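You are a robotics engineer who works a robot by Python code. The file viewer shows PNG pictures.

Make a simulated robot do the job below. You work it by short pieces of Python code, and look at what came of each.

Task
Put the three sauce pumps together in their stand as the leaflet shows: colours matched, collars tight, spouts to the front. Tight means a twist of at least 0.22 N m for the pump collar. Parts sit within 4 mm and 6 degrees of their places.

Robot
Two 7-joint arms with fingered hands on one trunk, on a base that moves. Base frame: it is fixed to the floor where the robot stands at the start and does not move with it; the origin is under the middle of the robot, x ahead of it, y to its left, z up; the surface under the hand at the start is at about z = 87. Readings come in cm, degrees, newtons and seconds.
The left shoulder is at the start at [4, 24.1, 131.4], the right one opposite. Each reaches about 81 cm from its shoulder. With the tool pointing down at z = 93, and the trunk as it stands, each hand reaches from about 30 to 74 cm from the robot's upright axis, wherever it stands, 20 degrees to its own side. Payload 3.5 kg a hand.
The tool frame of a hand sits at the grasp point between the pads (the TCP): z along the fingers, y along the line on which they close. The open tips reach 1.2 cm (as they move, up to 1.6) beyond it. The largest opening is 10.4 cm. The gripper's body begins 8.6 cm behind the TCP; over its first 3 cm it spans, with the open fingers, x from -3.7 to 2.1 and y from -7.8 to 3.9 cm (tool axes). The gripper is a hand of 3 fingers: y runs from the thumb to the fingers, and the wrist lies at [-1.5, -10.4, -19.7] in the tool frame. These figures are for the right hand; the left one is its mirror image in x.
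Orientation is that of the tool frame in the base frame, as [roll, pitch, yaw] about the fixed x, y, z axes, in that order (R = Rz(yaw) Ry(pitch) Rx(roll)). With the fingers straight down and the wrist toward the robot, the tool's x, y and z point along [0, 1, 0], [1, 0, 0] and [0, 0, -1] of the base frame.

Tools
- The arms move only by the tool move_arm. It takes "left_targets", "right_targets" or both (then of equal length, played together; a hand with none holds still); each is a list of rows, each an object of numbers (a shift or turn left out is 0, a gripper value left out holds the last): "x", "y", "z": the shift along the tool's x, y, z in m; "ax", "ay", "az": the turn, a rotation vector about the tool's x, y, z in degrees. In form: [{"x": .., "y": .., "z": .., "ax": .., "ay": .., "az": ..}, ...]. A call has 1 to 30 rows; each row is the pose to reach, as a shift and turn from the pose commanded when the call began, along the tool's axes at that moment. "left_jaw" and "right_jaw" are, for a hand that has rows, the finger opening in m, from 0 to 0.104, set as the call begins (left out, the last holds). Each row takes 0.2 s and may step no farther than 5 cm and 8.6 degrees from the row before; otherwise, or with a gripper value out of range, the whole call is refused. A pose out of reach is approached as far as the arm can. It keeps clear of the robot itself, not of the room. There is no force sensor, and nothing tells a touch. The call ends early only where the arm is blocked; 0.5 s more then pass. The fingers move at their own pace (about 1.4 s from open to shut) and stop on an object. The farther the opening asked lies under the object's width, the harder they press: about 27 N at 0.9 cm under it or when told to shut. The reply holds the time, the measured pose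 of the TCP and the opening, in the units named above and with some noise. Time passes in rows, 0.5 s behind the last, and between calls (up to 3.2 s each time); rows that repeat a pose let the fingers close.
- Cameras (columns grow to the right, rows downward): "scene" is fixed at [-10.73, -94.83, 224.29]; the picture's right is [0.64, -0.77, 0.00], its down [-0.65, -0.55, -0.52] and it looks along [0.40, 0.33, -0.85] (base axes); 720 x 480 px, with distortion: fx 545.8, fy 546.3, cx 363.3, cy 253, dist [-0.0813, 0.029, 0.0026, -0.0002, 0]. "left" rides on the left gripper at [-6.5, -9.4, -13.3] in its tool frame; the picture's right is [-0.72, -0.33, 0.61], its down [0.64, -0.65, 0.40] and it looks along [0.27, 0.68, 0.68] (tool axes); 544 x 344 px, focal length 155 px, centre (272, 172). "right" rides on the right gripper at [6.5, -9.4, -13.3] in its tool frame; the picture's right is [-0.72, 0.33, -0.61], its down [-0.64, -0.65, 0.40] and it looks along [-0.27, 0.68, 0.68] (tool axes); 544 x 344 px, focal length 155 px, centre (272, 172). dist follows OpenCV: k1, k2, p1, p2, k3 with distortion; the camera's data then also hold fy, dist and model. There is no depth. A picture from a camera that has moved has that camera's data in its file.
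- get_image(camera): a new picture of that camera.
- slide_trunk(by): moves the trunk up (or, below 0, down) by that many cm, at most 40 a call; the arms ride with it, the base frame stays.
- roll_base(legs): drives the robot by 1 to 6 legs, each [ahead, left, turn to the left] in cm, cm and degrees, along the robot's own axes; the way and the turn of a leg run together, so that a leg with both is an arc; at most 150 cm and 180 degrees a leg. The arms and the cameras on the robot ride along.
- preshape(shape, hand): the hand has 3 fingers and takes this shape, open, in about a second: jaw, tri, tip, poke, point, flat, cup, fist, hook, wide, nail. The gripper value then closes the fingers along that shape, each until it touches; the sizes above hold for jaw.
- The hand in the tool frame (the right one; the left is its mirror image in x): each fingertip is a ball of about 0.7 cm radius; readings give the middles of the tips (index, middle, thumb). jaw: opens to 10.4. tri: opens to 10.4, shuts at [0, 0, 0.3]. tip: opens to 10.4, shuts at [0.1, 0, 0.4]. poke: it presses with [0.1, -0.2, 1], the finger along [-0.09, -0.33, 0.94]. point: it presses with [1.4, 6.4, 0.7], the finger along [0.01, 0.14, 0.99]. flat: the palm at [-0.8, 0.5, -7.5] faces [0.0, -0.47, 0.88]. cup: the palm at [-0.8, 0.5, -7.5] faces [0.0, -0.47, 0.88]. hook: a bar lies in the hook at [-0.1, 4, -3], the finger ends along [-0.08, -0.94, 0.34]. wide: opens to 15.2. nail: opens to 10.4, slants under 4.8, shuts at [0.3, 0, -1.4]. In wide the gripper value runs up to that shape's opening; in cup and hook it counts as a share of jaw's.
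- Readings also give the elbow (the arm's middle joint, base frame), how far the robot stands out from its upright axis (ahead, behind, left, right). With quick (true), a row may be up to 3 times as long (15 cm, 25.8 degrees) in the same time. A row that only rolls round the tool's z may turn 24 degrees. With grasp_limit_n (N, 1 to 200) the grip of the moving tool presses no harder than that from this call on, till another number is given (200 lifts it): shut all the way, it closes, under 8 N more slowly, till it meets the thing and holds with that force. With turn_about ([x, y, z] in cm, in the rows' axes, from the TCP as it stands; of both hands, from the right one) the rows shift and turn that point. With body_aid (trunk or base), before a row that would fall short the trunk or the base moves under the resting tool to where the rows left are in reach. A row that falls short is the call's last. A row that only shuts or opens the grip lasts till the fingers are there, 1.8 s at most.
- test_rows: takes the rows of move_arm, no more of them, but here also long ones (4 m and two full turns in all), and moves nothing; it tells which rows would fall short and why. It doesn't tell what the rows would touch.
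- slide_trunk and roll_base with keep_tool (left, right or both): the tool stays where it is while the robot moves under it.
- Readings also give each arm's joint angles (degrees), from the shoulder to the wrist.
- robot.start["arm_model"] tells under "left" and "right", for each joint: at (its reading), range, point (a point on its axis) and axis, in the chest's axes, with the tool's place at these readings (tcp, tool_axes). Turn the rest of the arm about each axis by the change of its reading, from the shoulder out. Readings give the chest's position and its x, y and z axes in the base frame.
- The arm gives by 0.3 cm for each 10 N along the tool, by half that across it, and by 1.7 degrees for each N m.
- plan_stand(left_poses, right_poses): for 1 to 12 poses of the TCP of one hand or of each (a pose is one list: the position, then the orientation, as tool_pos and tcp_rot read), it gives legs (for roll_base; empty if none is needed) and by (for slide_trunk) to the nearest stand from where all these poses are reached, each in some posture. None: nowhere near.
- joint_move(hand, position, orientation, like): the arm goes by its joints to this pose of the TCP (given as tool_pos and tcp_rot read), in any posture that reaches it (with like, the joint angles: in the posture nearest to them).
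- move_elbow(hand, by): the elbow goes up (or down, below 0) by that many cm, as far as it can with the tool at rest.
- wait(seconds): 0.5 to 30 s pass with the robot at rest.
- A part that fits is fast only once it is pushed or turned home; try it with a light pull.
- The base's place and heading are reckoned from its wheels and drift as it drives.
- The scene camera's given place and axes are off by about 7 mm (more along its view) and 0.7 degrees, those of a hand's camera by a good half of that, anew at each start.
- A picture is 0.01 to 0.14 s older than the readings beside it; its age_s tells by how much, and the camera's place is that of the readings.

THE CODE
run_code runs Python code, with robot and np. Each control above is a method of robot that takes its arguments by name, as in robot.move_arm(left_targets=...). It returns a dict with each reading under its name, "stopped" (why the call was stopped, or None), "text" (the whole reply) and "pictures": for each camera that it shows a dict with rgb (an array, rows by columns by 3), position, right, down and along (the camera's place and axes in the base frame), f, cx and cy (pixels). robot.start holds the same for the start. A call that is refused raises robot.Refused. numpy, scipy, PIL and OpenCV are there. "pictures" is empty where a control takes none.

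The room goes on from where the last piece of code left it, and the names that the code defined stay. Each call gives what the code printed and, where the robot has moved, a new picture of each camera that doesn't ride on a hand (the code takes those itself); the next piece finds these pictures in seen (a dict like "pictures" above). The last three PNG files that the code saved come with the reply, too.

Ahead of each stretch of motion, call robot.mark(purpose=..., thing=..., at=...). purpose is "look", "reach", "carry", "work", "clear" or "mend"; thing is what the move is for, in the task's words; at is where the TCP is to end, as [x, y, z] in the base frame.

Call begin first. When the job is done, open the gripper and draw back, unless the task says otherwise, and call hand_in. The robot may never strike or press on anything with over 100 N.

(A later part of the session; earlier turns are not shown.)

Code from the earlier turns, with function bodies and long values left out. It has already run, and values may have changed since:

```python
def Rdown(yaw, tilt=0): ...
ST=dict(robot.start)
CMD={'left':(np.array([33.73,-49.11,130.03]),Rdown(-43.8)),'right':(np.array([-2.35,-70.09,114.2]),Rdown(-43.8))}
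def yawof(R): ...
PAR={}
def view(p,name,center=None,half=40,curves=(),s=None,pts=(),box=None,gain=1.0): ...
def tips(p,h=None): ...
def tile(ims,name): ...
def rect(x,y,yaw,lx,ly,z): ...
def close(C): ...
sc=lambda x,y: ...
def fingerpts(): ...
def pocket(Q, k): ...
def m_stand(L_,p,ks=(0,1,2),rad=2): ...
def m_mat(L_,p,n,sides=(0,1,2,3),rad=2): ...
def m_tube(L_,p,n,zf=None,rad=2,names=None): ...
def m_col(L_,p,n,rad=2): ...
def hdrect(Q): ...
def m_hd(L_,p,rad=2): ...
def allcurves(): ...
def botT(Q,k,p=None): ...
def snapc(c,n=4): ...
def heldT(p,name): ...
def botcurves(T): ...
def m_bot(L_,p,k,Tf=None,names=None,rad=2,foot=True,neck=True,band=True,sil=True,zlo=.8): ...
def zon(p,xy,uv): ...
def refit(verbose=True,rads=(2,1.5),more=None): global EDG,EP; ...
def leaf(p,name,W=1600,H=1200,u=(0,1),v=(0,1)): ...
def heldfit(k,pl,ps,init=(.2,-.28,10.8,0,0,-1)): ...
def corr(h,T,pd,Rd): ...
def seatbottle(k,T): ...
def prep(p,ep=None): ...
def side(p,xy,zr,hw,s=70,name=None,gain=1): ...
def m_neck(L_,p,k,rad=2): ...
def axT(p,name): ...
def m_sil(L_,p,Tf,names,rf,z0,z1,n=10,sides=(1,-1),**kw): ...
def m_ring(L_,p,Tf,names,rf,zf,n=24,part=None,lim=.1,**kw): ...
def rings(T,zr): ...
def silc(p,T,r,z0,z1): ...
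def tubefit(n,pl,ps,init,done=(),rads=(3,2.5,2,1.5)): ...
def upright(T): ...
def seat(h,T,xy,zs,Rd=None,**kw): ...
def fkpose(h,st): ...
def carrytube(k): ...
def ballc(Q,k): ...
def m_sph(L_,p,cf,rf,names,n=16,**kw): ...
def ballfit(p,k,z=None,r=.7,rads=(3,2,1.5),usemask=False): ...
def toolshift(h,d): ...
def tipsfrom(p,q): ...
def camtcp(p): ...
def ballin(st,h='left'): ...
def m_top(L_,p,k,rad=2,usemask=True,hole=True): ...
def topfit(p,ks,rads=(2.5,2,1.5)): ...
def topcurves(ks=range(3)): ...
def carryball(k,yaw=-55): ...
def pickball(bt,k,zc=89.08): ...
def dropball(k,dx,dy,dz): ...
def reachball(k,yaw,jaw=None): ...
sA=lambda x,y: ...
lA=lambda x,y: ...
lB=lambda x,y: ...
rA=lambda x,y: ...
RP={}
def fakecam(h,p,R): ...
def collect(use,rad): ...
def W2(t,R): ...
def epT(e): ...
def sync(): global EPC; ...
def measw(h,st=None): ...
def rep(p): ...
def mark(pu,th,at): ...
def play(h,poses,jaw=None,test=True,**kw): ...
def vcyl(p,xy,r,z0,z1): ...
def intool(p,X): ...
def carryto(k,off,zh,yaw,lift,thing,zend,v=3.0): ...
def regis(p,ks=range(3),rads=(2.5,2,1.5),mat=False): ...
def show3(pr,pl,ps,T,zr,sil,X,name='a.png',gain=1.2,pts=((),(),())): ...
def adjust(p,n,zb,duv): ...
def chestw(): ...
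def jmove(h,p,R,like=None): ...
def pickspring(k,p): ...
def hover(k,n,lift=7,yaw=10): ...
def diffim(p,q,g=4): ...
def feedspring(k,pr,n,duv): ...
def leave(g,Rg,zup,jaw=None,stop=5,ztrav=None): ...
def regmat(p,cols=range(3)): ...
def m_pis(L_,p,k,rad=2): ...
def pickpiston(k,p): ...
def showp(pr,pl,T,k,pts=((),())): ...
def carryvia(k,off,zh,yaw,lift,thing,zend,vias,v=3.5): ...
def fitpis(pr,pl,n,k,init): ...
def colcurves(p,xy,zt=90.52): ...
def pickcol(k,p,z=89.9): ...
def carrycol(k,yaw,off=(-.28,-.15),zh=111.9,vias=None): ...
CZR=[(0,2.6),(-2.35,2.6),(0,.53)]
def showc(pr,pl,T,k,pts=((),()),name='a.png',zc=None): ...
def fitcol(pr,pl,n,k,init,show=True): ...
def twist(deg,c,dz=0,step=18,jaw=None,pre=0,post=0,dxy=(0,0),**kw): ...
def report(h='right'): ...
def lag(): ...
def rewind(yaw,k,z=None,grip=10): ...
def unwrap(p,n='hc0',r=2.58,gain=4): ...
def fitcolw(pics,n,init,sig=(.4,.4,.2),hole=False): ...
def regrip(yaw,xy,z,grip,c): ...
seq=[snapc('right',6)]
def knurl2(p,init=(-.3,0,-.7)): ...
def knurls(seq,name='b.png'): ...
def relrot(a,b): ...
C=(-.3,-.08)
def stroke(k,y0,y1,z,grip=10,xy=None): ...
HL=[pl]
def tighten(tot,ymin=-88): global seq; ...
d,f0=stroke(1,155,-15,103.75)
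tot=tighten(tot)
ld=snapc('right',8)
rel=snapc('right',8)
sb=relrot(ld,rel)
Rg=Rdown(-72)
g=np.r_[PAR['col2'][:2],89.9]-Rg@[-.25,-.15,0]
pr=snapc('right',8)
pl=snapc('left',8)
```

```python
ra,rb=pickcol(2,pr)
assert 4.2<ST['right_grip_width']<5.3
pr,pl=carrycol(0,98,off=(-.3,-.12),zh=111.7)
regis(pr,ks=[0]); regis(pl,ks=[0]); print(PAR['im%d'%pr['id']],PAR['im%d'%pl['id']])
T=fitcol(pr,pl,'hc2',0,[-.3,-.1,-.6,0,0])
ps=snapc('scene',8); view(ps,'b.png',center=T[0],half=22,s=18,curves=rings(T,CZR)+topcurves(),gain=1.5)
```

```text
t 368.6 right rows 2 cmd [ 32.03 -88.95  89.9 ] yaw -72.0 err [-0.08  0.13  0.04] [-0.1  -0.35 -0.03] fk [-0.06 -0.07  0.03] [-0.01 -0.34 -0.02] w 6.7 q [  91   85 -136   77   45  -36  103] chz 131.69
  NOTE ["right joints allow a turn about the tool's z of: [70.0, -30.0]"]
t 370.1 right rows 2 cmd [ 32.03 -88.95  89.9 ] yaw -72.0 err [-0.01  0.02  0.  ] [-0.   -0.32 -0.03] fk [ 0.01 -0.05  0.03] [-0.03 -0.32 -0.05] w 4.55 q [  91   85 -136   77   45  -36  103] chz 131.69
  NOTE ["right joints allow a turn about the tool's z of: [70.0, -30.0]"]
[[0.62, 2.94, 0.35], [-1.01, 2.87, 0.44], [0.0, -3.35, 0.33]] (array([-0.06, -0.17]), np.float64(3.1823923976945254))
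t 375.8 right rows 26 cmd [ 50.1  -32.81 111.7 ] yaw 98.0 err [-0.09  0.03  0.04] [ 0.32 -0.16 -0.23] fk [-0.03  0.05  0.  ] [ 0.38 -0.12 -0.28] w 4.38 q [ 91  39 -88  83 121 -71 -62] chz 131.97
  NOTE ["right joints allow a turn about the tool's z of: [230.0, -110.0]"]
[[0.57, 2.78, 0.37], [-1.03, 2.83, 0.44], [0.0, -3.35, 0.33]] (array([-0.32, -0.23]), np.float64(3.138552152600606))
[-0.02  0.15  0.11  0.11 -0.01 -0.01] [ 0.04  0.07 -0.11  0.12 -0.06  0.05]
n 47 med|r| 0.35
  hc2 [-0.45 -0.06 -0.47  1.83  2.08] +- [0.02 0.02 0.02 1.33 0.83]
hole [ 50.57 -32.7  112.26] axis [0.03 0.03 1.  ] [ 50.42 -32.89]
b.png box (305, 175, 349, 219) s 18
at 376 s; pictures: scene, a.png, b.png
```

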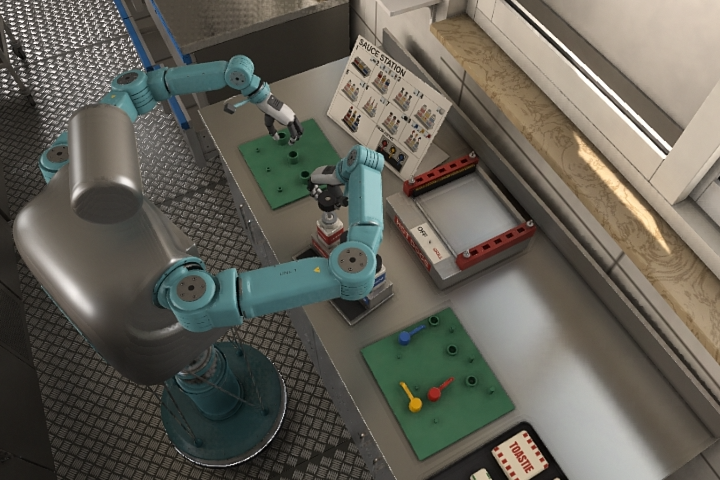

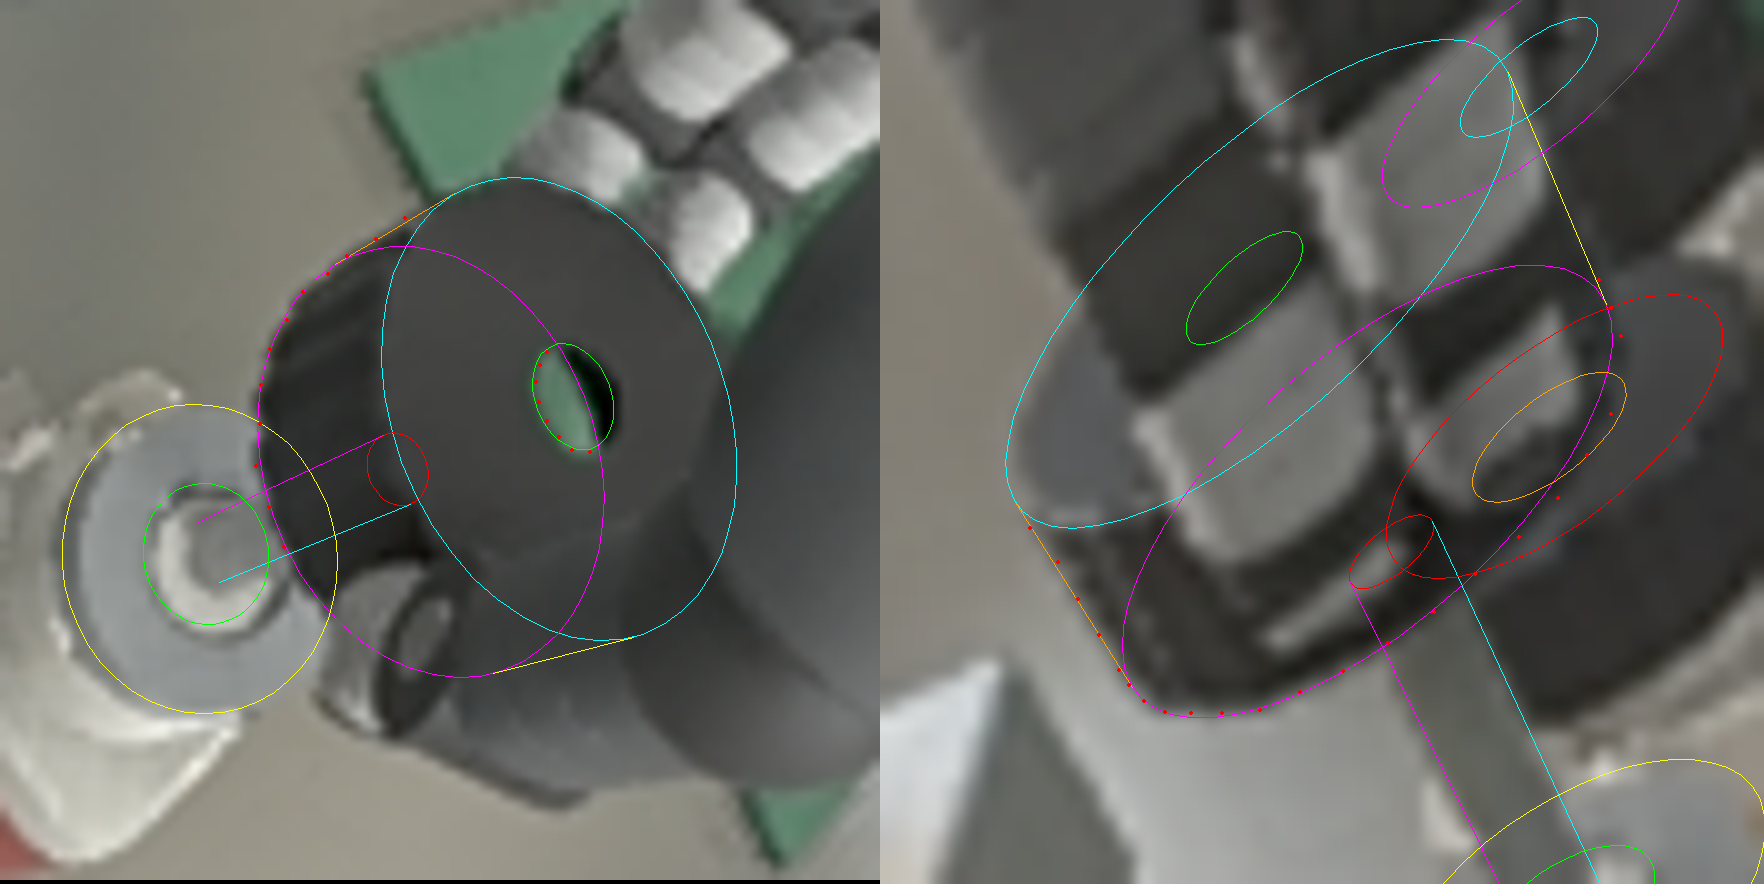

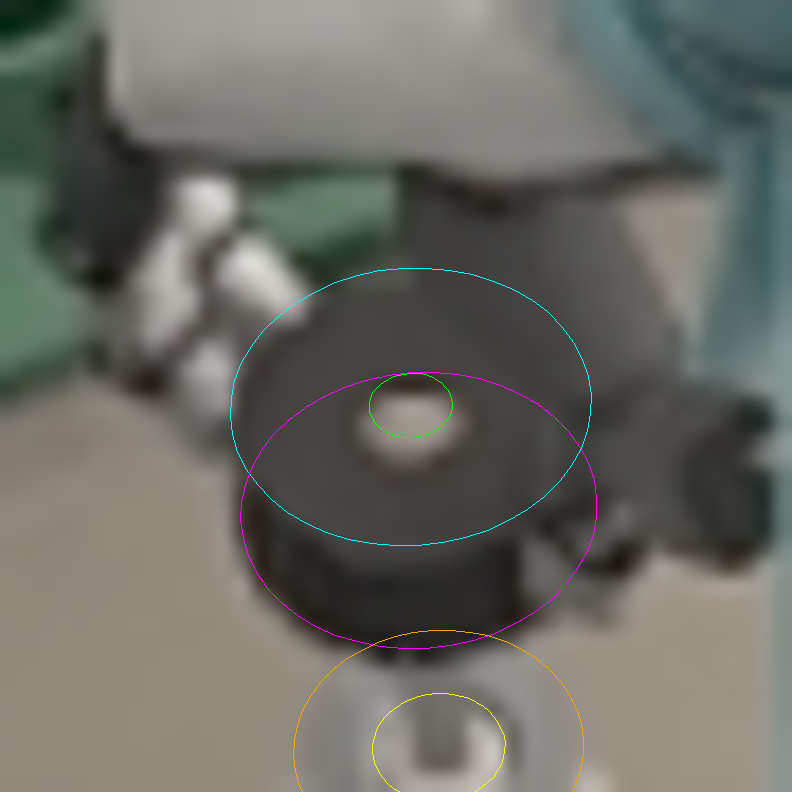

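```python
PAR['hc2'][3:]=[.8,.9]; T=axT(pr,'hc2')(PAR)
seat('right',T,PAR['top0']+[.08,.08],[111.1,110.1,109.4,108.9,108.3,107.5])
pr=snapc('right',8); pl=snapc('left',8); regis(pr,ks=[]); PAR['im%d'%pl['id']]=np.array([.04,.07,-.11,.12,-.06,.05]); regis(pl,ks=[]); print(ST['right_fingertips'])
T=fitcol(pr,pl,'hc2',0,PAR['hc2'])
```

```text
t 377.4 right rows 6 cmd [ 50.04 -32.91 106.94] yaw 98.0 err [-0.05  0.06 -0.04] [ 0.11  0.21 -0.13] fk [-0.01  0.02  0.08] [ 0.08  0.18 -0.17] w 4.37 q [ 87  39 -90  82 119 -66 -66] chz 131.93
  NOTE ["right joints allow a turn about the tool's z of: [210.0, -120.0]"]
[[0.57, 2.78, 0.37], [-1.03, 2.83, 0.44], [0.0, -3.35, 0.33]]
n 51 med|r| 0.59
  hc2 [-0.51  0.06 -0.27  4.52  3.8 ] +- [0.02 0.02 0.03 1.65 1.02]
hole [ 50.5  -32.86 107.27] axis [0.05 0.07 1.  ] [ 50.42 -32.89]
at 377 s; pictures: scene, a.png
```

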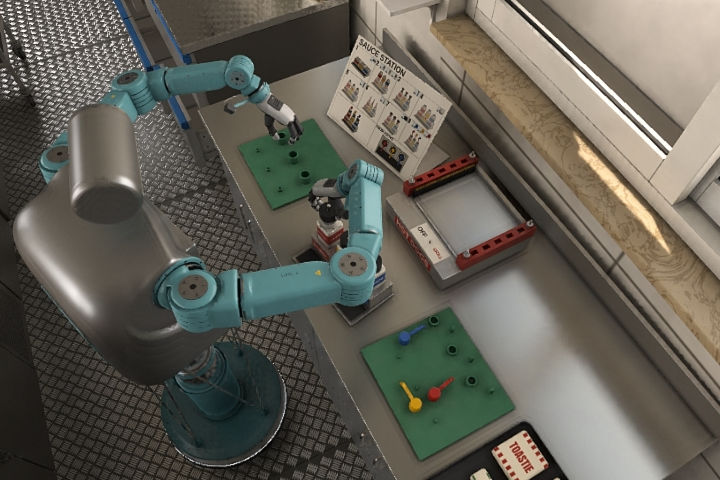

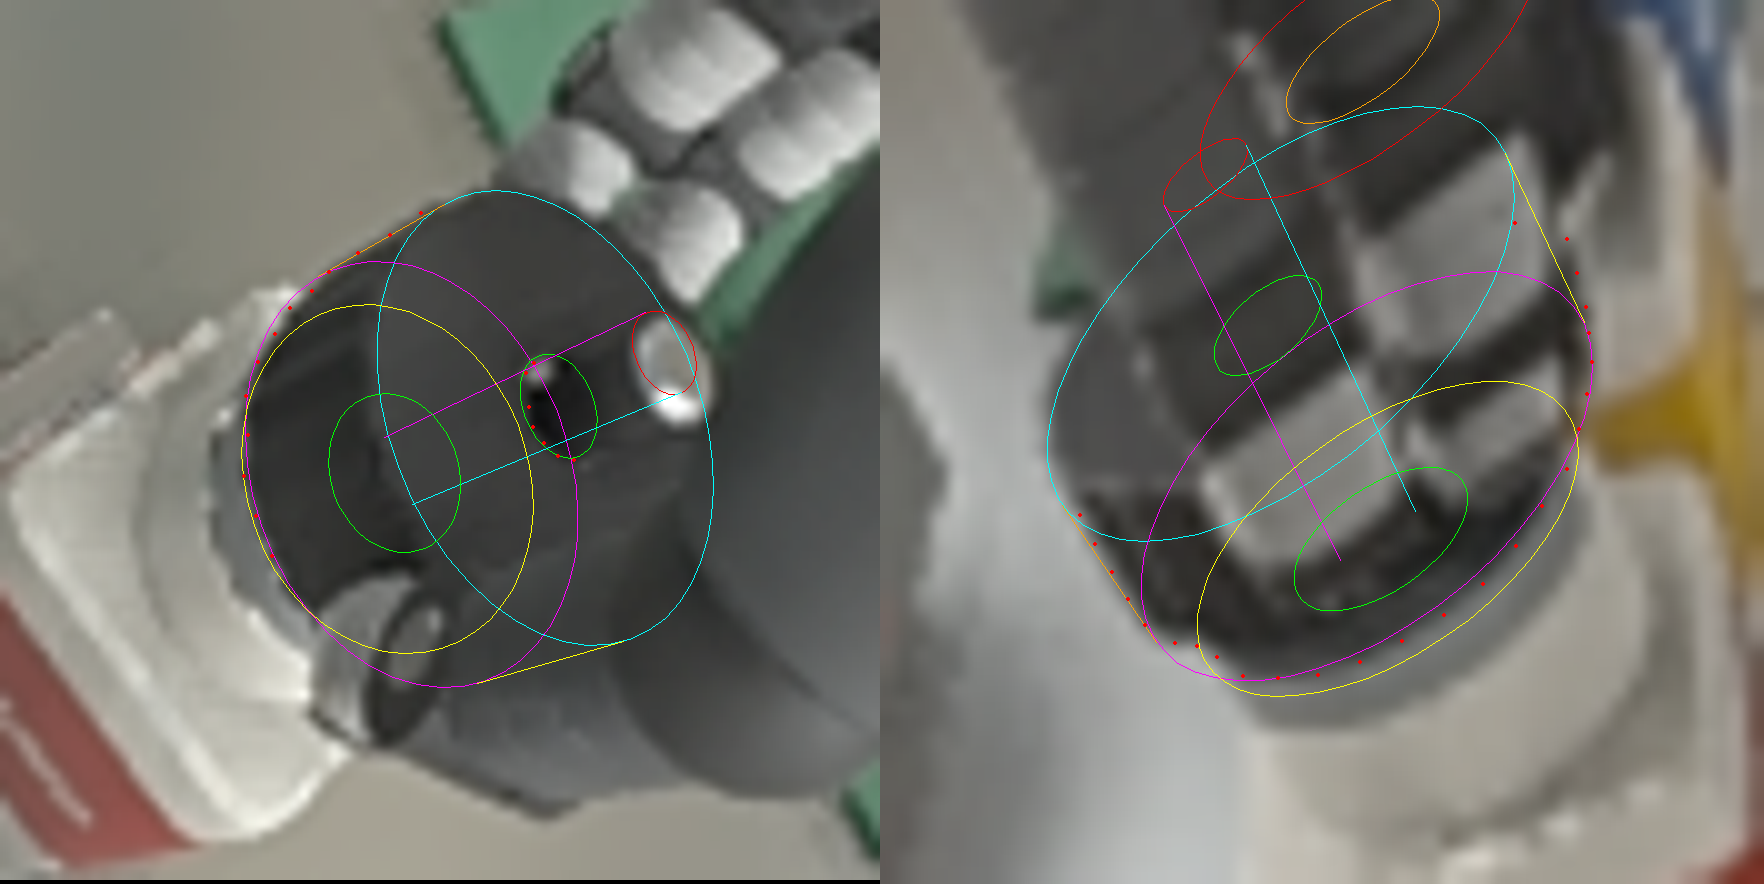

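```python
p0,R0=CMD['right']; p1=p0+[0,-.06,0]
play('right',[(np.r_[p1[:2],z],R0) for z in(106.4,105.8,105.2,104.7,104.35)]); print(ST['right_fingertips'])
pr=snapc('right',8); pl=snapc('left',8); regis(pr,ks=[]); PAR['im%d'%pl['id']]=np.array([.04,.07,-.11,.12,-.06,.05]); regis(pl,ks=[])
T=fitcol(pr,pl,'hc2',0,[-.4,-.08,-.55,0,0])
```

```text
t 378.6 right rows 5 cmd [ 50.04 -32.97 104.35] yaw 98.0 err [-0.05  0.11  0.35] [ 0.12  0.11 -0.13] fk [-0.06  0.04  0.45] [ 0.14  0.05 -0.17] w 4.41 q [ 84  39 -90  81 118 -65 -68] chz 131.95
  NOTE ["right joints allow a turn about the tool's z of: [210.0, -120.0]"]
[[0.57, 2.78, 0.37], [-1.03, 2.83, 0.44], [0.0, -3.35, 0.33]]
n 49 med|r| 0.47
  hc2 [-0.38 -0.11 -0.65  1.23  1.07] +- [0.03 0.03 0.03 1.54 1.12]
hole [ 50.38 -33.04 105.33] axis [0.01 0.01 1.  ] [ 50.42 -32.89]
at 379 s; pictures: scene, a.png
```

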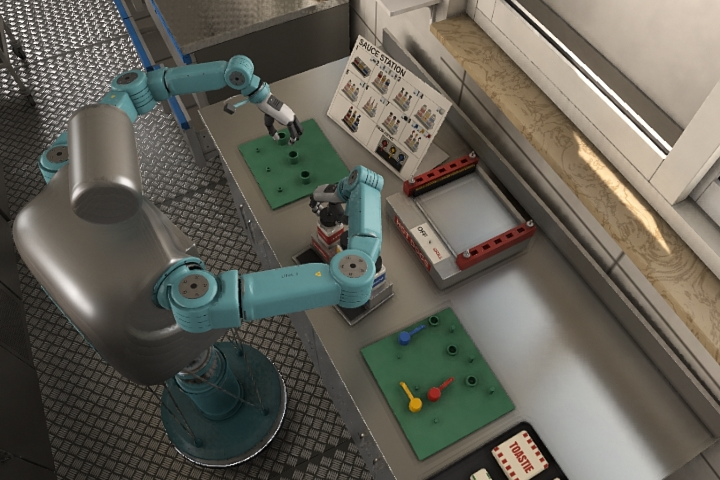

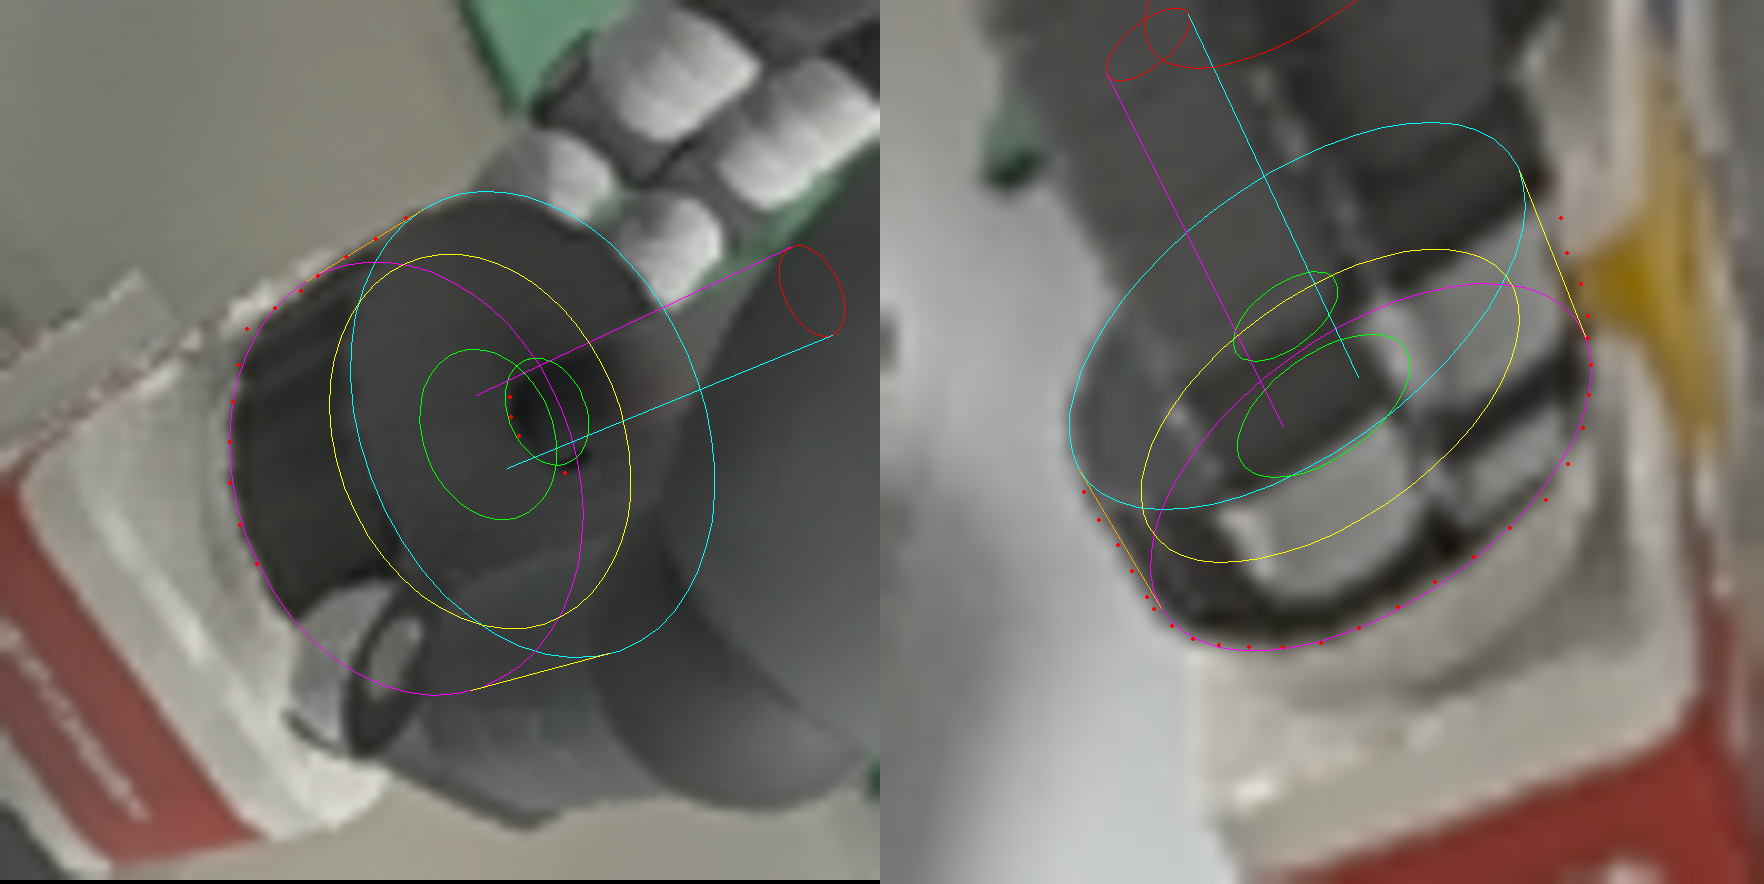

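```python
mark('work','pump collar',[50.7,-32.9,103.8])
twist(178,(-.38,-.08),dz=.04,dxy=(-.02,.08),step=21); tot=178
def snapl():
    p=snapc('left',6); PAR['im%d'%p['id']]=np.array([.04,.07,-.11,.12,-.06,.05]); regis(p,ks=[]); return p
HL=[pl,snapl()]
for z in (104.35,104.15,103.95):
    d,f0=stroke(0,155,-80,z); tot+=d; HL.append(snapl())
    if abs(ST['right_fingertips'][2][0]-f0[2][0])>.25 or lag()>.4: print('stop'); break
pr=snapc('right',8); regis(pr,ks=[]); print(tot); pl=HL[-1]
T=fitcol(pr,pl,'hc2',0,[-.3,-.08,-.6,0,0])
tile([side(p,PAR['top0'],(99,107),3.6,s=52,gain=1.5) for p in HL],'b.png')
```

```text
t 381.1 cmd [ 50.8  -32.93 104.32] yaw -80.0 err [-0.02 -0.02  0.31] [-0.13 -0.11  0.17] fk [ 0.08 -0.26  0.17] [-0.07 -0.16  0.1 ] w 4.43 q [  92   15 -102   87   70 -109  149] [[0.57, 2.78, 0.37], [-1.03, 2.83, 0.44], [0.11, -3.3, 0.25]]
t 385.2 cmd [ 50.22 -33.12 104.34] yaw 155.0 err [0.1  0.08 0.02] [ 0.27  0.37 -0.02] fk [-0.07 -0.08  0.12] [ 0.21  0.37 -0.12] w 6.32 q [  88   16  -95   48  121 -102 -124] [[0.52, 3.78, 0.4], [-1.1, 3.75, 0.32], [0.14, -4.03, 0.31]]
t 386.6 right rows 2 cmd [ 50.22 -33.12 104.34] yaw 155.0 err [0.02 0.04 0.12] [-0.13 -0.   -0.23] fk [-0.05 -0.07  0.06] [-0.19  0.17 -0.11] w 4.59 q [  88   16  -95   49  121 -102 -123] chz 131.63
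  NOTE ["right joints allow a turn about the tool's z of: [100.0, -60.0]"]
[[0.67, 2.88, 0.43], [-1.1, 2.91, 0.38], [-0.04, -3.26, 0.27]] lag0 -0.17
t 389.7 cmd [ 50.73 -32.91 104.15] yaw -80.0 err [-0.02 -0.07  0.08] [-0.09 -0.31 -0.03] fk [ 0.06 -0.05  0.23] [-0.25 -0.4  -0.08] w 4.55 q [  97   14 -109   87   76 -104  151] [[0.67, 2.88, 0.43], [-1.1, 2.91, 0.38], [-0.01, -3.23, 0.34]]
lag -0.05
t 394.1 cmd [ 50.22 -33.12 104.14] yaw 155.0 err [-0.09  0.07  0.07] [ 0.46 -0.16  0.17] fk [-0.12  0.12  0.08] [ 0.36 -0.11  0.19] w 6.11 q [  88   16  -98   49  123 -101 -124] [[0.6, 3.82, 0.38], [-1.24, 3.77, 0.37], [0.03, -3.91, 0.27]]
t 395.4 right rows 2 cmd [ 50.22 -33.12 104.14] yaw 155.0 err [-0.04  0.06  0.09] [ 0.1  -0.22  0.07] fk [-0.03  0.2   0.07] [ 0.11 -0.28  0.07] w 4.72 q [  88   16  -98   49  123 -100 -124] chz 131.72
  NOTE ["right joints allow a turn about the tool's z of: [100.0, -60.0]"]
[[0.59, 3.02, 0.39], [-1.1, 3.02, 0.38], [0.01, -3.33, 0.25]] lag0 0.07
t 398.5 cmd [ 50.73 -32.91 103.95] yaw -80.0 err [-0.04 -0.07  0.13] [-0.03 -0.1  -0.03] fk [-0.15 -0.01  0.15] [-0.08 -0.12 -0.07] w 4.56 q [  96   14 -108   87   75 -104  151] [[0.59, 3.02, 0.39], [-1.07, 2.82, 0.33], [0.01, -3.33, 0.25]]
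lag -0.05
t 402.8 cmd [ 50.22 -33.12 103.94] yaw 155.0 err [-0.08  0.08 -0.01] [0.36 0.1  0.17] fk [-0.13  0.15  0.  ] [ 0.36  0.22 -0.03] w 6.25 q [  87   15  -97   48  123 -101 -125] [[0.54, 3.79, 0.42], [-1.1, 3.75, 0.46], [0.0, -3.91, 0.37]]
t 404.5 right rows 2 cmd [ 50.22 -33.12 103.94] yaw 155.0 err [-0.03  0.03  0.01] [ 0.05 -0.09 -0.23] fk [-0.04  0.11  0.05] [ 0.05 -0.07 -0.15] w 4.53 q [  88   15  -98   48  122 -100 -125] chz 132.06
  NOTE ["right joints allow a turn about the tool's z of: [100.0, -60.0]"]
[[0.58, 2.93, 0.45], [-1.05, 2.82, 0.47], [0.01, -3.22, 0.27]] lag0 -0.19
t 407.6 cmd [ 50.73 -32.91 103.75] yaw -80.0 err [-0.07 -0.    0.18] [-0.29 -0.35  0.37] fk [-0.01 -0.12  0.09] [-0.33 -0.34  0.31] w 4.45 q [  94   14 -106   87   73 -106  150] [[0.58, 2.93, 0.45], [-1.05, 2.82, 0.47], [0.01, -3.22, 0.27]]
lag 0.34
883
n 42 med|r| 0.42
  hc2 [-0.01 -0.06 -0.73  0.94 -2.  ] +- [0.04 0.08 0.09 1.93 1.27]
hole [ 50.69 -32.89 104.62] axis [ 0.02 -0.02  1.  ] [ 50.42 -32.89]
at 408 s; pictures: scene, a.png, b.png
```

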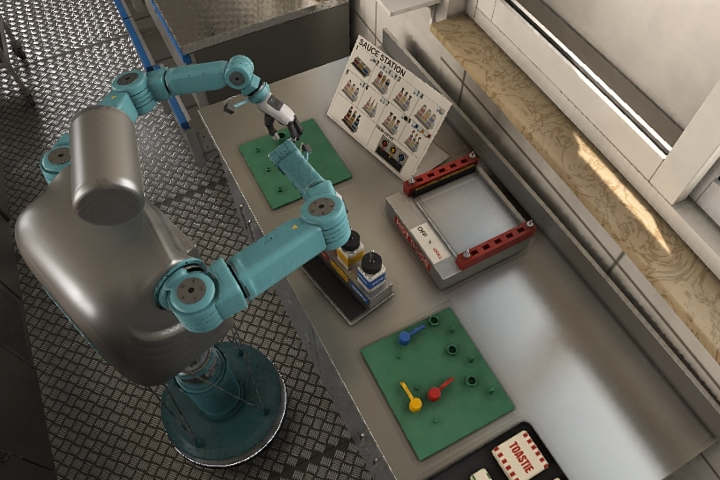

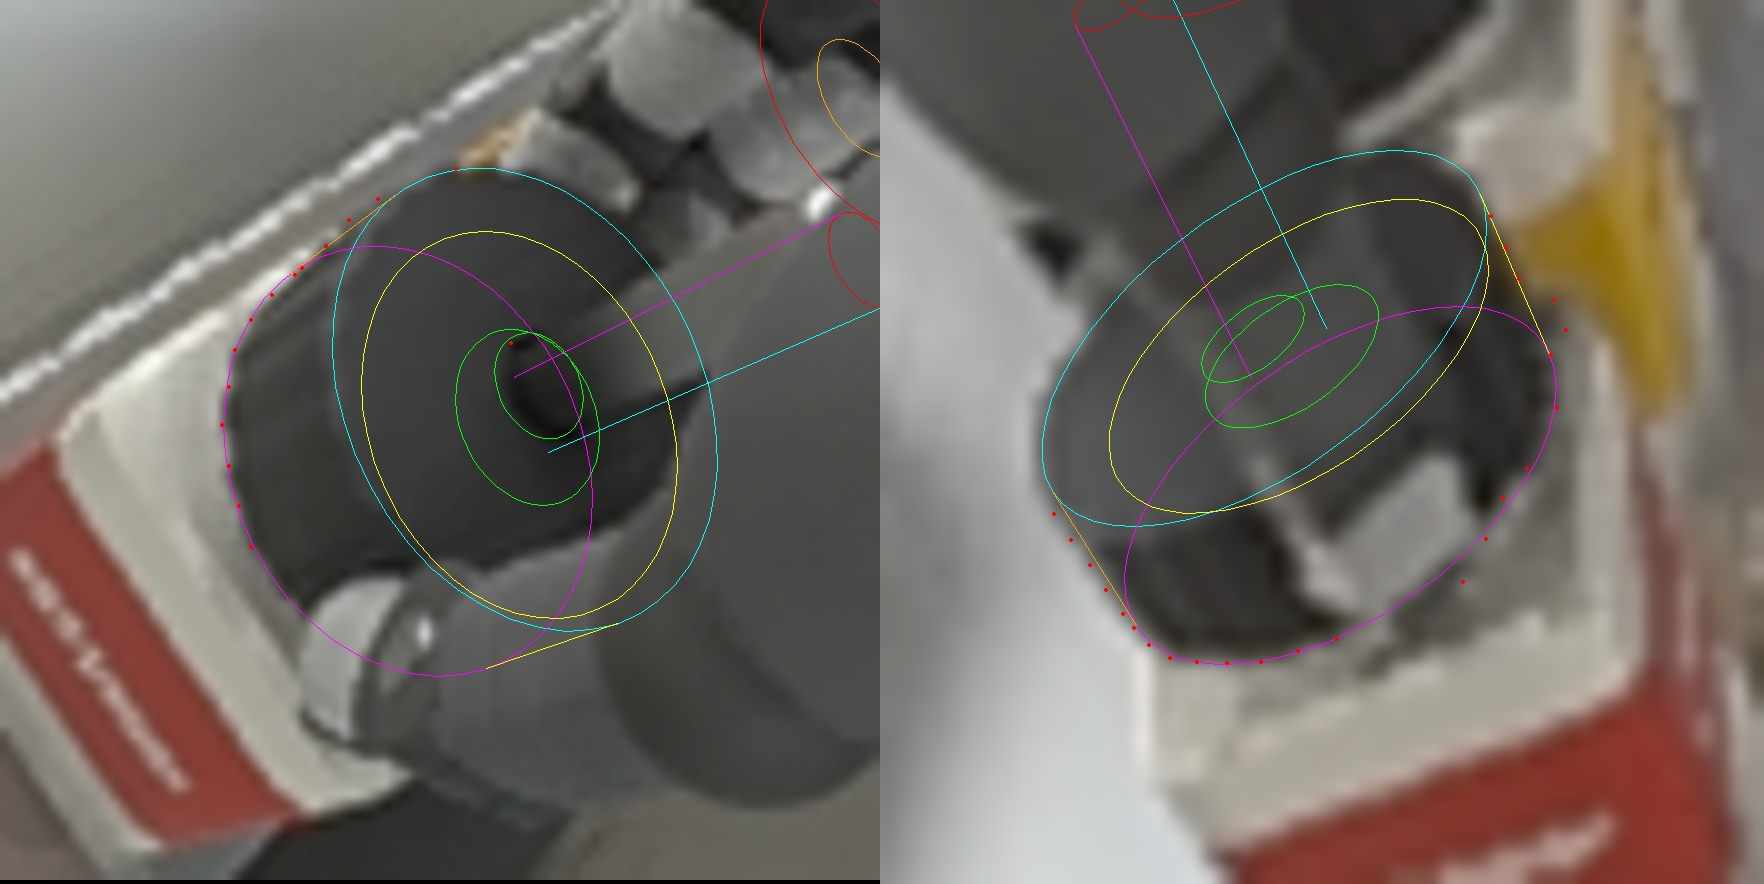

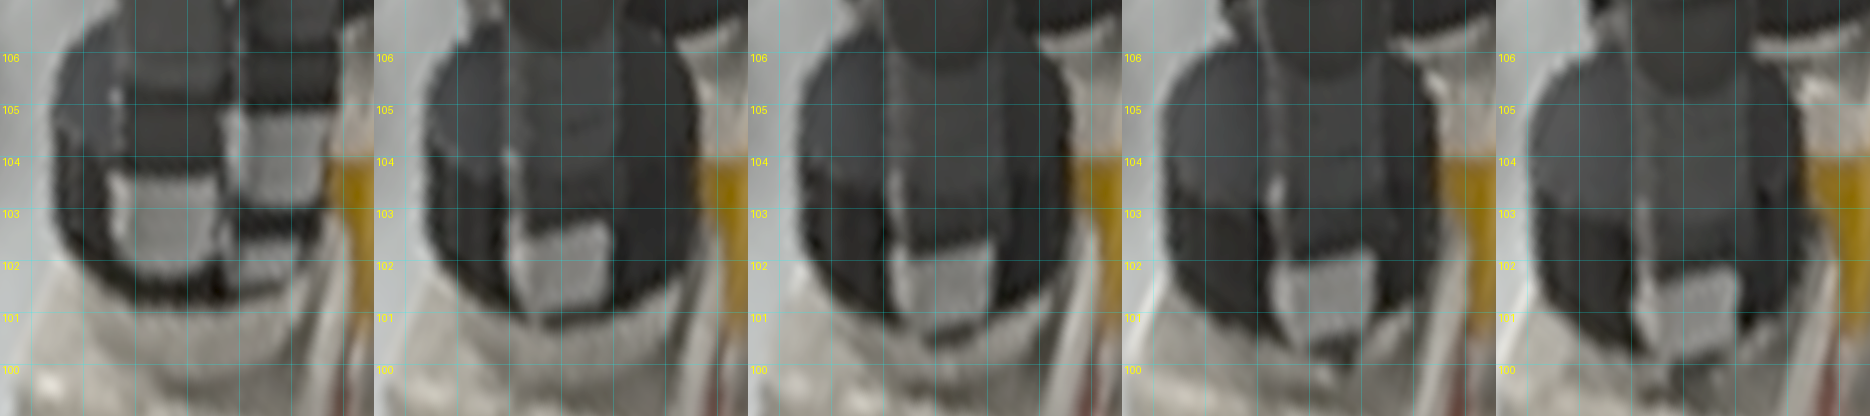

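```python
d,f0=stroke(0,160,-22,103.75); tot+=d
assert abs(ST['right_fingertips'][2][0]-f0[2][0])<.25 and lag()<.4
th0=ST['right_fingertips'][2][0]
for i,step in enumerate([25,12,7,5,4,4,4,4]):
    twist(step,C,step=12,**(dict(grasp_limit_n=25,jaw=0) if i==0 else {})); tot+=step
    L=lag(); dth=ST['right_fingertips'][2][0]-th0; print(tot,'lag %.2f thumb %.2f'%(L,dth))
    if L>.62 or dth<-.4: break
ld=snapc('right',8); pl=snapl(); regis(ld,ks=[])
T=fitcol(ld,pl,'hc2',0,[-.3,-.08,-.7,0,0])
```

```text
t 411.9 cmd [ 50.24 -33.14 103.74] yaw 160.0 err [-0.02  0.07  0.02] [ 0.24  0.34 -0.03] fk [-0.09  0.05  0.03] [0.25 0.31 0.18] w 6.39 q [  88   13 -100   46  123 -103 -130] [[0.63, 3.81, 0.45], [-1.06, 3.8, 0.42], [0.0, -4.0, 0.29]]
t 413.5 right rows 2 cmd [ 50.24 -33.14 103.74] yaw 160.0 err [-0.01 -0.06 -0.02] [-0.05  0.13 -0.03] fk [-0.02 -0.01  0.06] [-0.07  0.17 -0.08] w 4.5 q [  88   13 -100   46  123 -102 -130] chz 131.8
  NOTE ["right joints allow a turn about the tool's z of: [100.0, -50.0]"]
[[0.65, 2.86, 0.4], [-1.13, 2.84, 0.46], [0.01, -3.31, 0.29]] lag0 -0.06
t 416.3 cmd [ 50.61 -32.64 103.6 ] yaw -22.0 err [-0.    0.01  0.03] [-0.08 -0.2   0.17] fk [ 0.1  -0.07  0.07] [-0.07 -0.15  0.26] w 4.5 q [  92   32 -105  112   46  -85  107] [[0.64, 2.87, 0.34], [-1.05, 2.67, 0.48], [0.01, -3.31, 0.29]]
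lag 0.21
t 417.5 cmd [ 50.69 -32.74 103.6 ] yaw -47.0 err [ 0.01 -0.01  0.14] [-0.08 -0.55  0.26] fk [0.06 0.03 0.05] [-0.15 -0.47  0.21] w 4.03 q [  89   24 -101  104   52 -100  126] [[0.57, 2.82, 0.34], [-1.18, 2.69, 0.35], [0.02, -3.18, 0.26]]
1090 lag 0.24 thumb 0.01
t 418.3 cmd [ 50.72 -32.8  103.6 ] yaw -59.0 err [-0.05 -0.02  0.24] [-0.05 -0.11  0.37] fk [-0.02  0.03 -0.  ] [-0.1  -0.14  0.46] w 3.97 q [  89   21 -100   98   58 -105  134] [[0.53, 2.78, 0.36], [-1.18, 2.69, 0.35], [-0.21, -3.16, 0.32]]
1102 lag 0.42 thumb -0.22
t 419.3 cmd [ 50.73 -32.83 103.6 ] yaw -66.0 err [0.05 0.05 0.03] [-0.21  0.01  0.47] fk [ 0.13 -0.11  0.03] [-0.21  0.01  0.45] w 3.95 q [  91   19 -102   95   63 -106  140] [[0.53, 2.78, 0.36], [-1.18, 2.69, 0.35], [-0.31, -3.18, 0.28]]
1109 lag 0.46 thumb -0.32
t 420.2 cmd [ 50.73 -32.86 103.6 ] yaw -71.0 err [-0.08 -0.09  0.05] [-0.15 -0.3   0.47] fk [ 0.   -0.29  0.04] [-0.28 -0.35  0.45] w 3.96 q [  93   17 -106   92   67 -104  144] [[0.53, 2.78, 0.36], [-1.03, 2.77, 0.35], [-0.21, -3.19, 0.24]]
1114 lag 0.46 thumb -0.22
t 421.1 cmd [ 50.73 -32.88 103.6 ] yaw -75.0 err [-0.11 -0.09  0.04] [-0.34  0.16  0.77] fk [-0.14 -0.04 -0.04] [-0.42  0.16  0.79] w 3.97 q [  95   16 -107   90   71 -105  147] [[0.53, 2.78, 0.36], [-1.03, 2.77, 0.35], [-0.21, -3.19, 0.24]]
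1118 lag 0.78 thumb -0.22
n 41 med|r| 0.44
  hc2 [-0.22 -0.06 -0.75  1.73  1.14] +- [0.04 0.08 0.1  1.92 1.46]
hole [ 50.42 -33.   104.32] axis [-0.02 -0.04  1.  ] [ 50.42 -32.89]
at 421 s; pictures: scene, a.png
```

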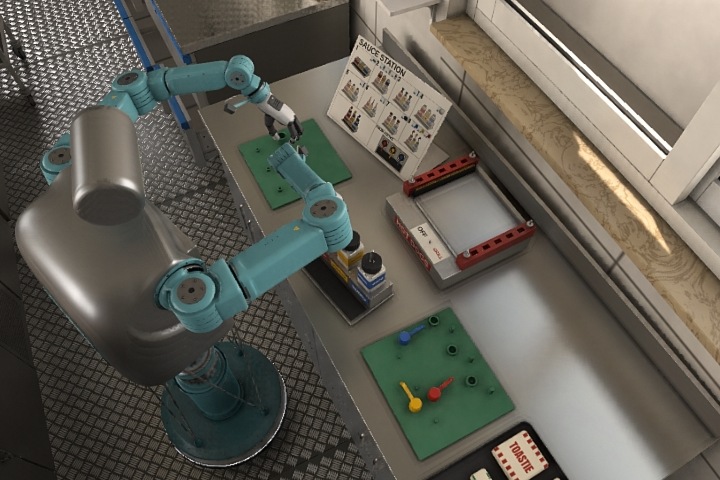

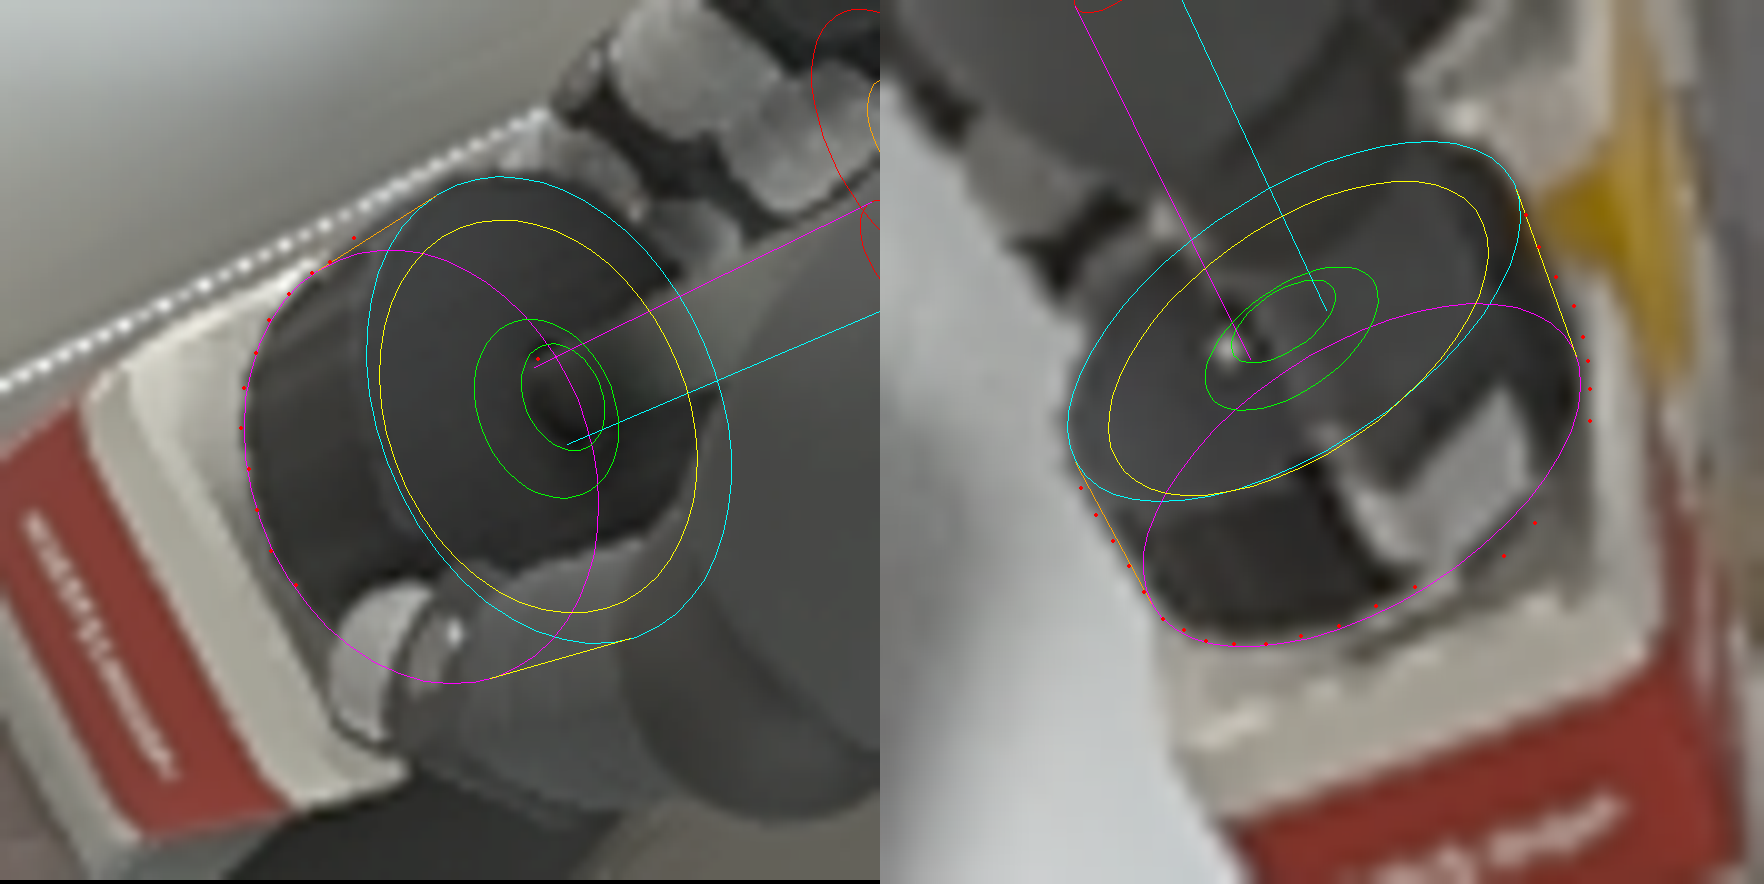

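```python
mark('clear','pump collar',CMD['right'][0]+[0,0,9])
play('right',[CMD['right']],jaw=6.3); print('lag after release %.2f'%lag()); rel=snapc('right',8); sb=relrot(ld,rel); print(sb,'Nm',-sb[0][5]/1.7)
import os; print([f for f in os.listdir('.') if f.endswith('.png')])
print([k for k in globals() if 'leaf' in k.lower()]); print(RP.keys() if 'RP' in globals() else None)
ps=snapc('scene',16); view(ps,'a.png',box=(320,30,460,185),s=7)
```

```text
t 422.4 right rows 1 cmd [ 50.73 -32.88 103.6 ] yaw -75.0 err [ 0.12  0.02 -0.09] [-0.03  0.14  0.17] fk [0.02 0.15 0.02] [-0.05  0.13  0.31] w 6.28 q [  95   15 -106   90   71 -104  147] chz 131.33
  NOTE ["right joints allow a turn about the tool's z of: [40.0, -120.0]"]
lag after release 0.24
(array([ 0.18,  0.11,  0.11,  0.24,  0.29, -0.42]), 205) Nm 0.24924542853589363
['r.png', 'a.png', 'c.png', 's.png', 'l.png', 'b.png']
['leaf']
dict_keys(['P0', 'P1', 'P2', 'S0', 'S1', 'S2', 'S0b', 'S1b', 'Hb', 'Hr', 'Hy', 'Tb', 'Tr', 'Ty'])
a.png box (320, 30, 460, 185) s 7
at 422 s; pictures: scene, a.png
```

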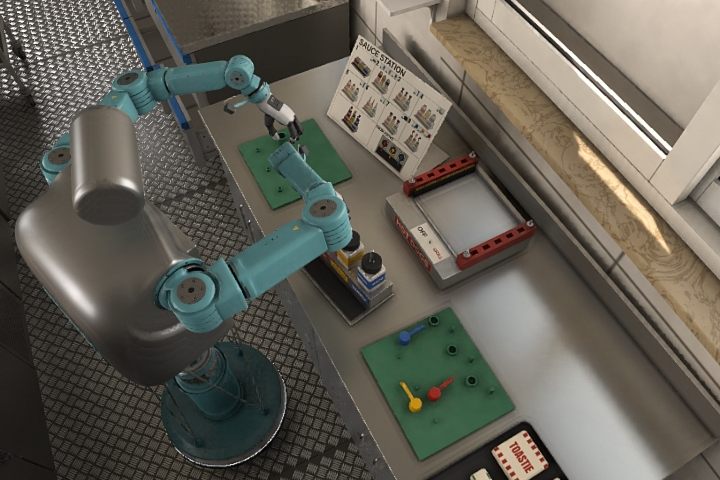

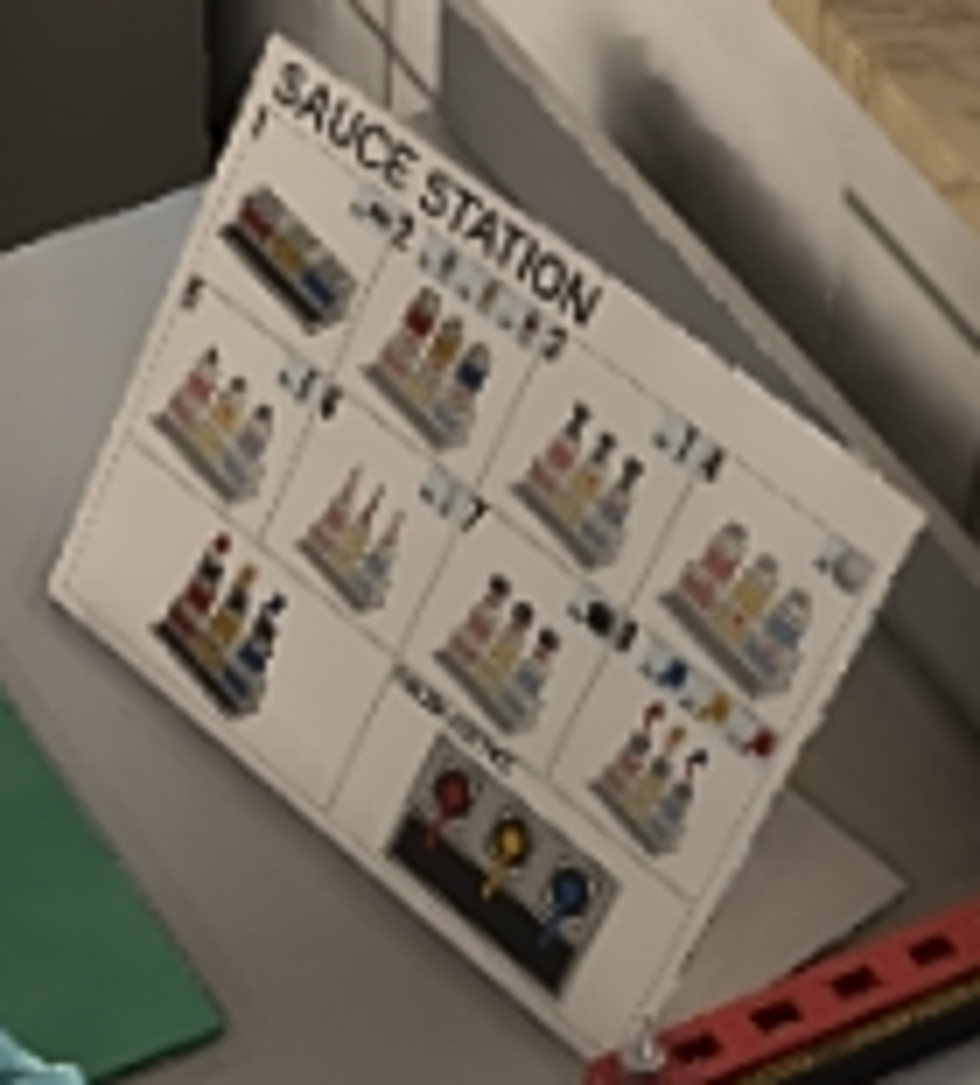

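```python
mark('work','pump collar',CMD['right'][0])
play('right',[CMD['right']]*2,jaw=0,grasp_limit_n=25); th0=ST['right_fingertips'][2][0]; print(ST['right_fingertips'],'lag0 %.2f'%lag())
for i,step in enumerate([8,3,3,3,3]):
    twist(step,C,step=12)
    L=lag(); dth=ST['right_fingertips'][2][0]-th0; print('lag %.2f thumb %.2f'%(L,dth))
    if L>.8 or dth<-.6: break
ld=snapc('right',8)
```

```text
t 423.9 right rows 2 cmd [ 50.73 -32.88 103.6 ] yaw -75.0 err [ 0.12  0.01 -0.1 ] [-0.03  0.14  0.17] fk [0.04 0.07 0.02] [-0.05  0.13  0.21] w 4.28 q [  95   15 -106   90   71 -104  147] chz 131.33
  NOTE ["right joints allow a turn about the tool's z of: [40.0, -120.0]"]
[[0.59, 2.96, 0.32], [-1.06, 3.08, 0.35], [0.0, -3.02, 0.36]] lag0 0.19
t 424.8 cmd [ 50.73 -32.93 103.6 ] yaw -83.0 err [ 0.07 -0.04  0.03] [ 0.05 -0.21  0.47] fk [ 0.13  0.03 -0.08] [-0.03 -0.12  0.4 ] w 4.15 q [  95   13 -108   85   76 -104  152] [[0.68, 2.8, 0.3], [-1.03, 3.09, 0.4], [-0.29, -2.99, 0.33]]
lag 0.43 thumb -0.29
t 425.7 cmd [ 50.72 -32.94 103.6 ] yaw -86.0 err [ 0.11 -0.07  0.03] [ 0.01 -0.24  0.47] fk [ 0.22  0.08 -0.03] [ 0.05 -0.25  0.45] w 4.07 q [  94   12 -108   83   76 -105  154] [[0.68, 2.8, 0.3], [-1.09, 3.11, 0.36], [-0.29, -2.99, 0.33]]
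lag 0.46 thumb -0.29
t 426.3 cmd [ 50.72 -32.96 103.6 ] yaw -89.0 err [ 0.19 -0.12 -0.06] [-0.04  0.13  0.67] fk [ 0.19  0.   -0.09] [0.03 0.18 0.77] w 4.05 q [  94   12 -107   81   78 -106  155] [[0.68, 2.8, 0.3], [-1.14, 2.97, 0.45], [-0.15, -3.04, 0.3]]
lag 0.72 thumb -0.15
t 427.0 cmd [ 50.72 -32.97 103.6 ] yaw -92.0 err [ 0.17 -0.09 -0.05] [-0.17 -0.19  0.97] fk [ 0.18 -0.01 -0.05] [-0.16 -0.18  0.77] w 4.01 q [  93   12 -107   80   78 -107  157] [[0.68, 2.8, 0.3], [-1.14, 2.97, 0.45], [0.01, -3.01, 0.26]]
lag 0.87 thumb 0.01
at 427 s; pictures: scene
```

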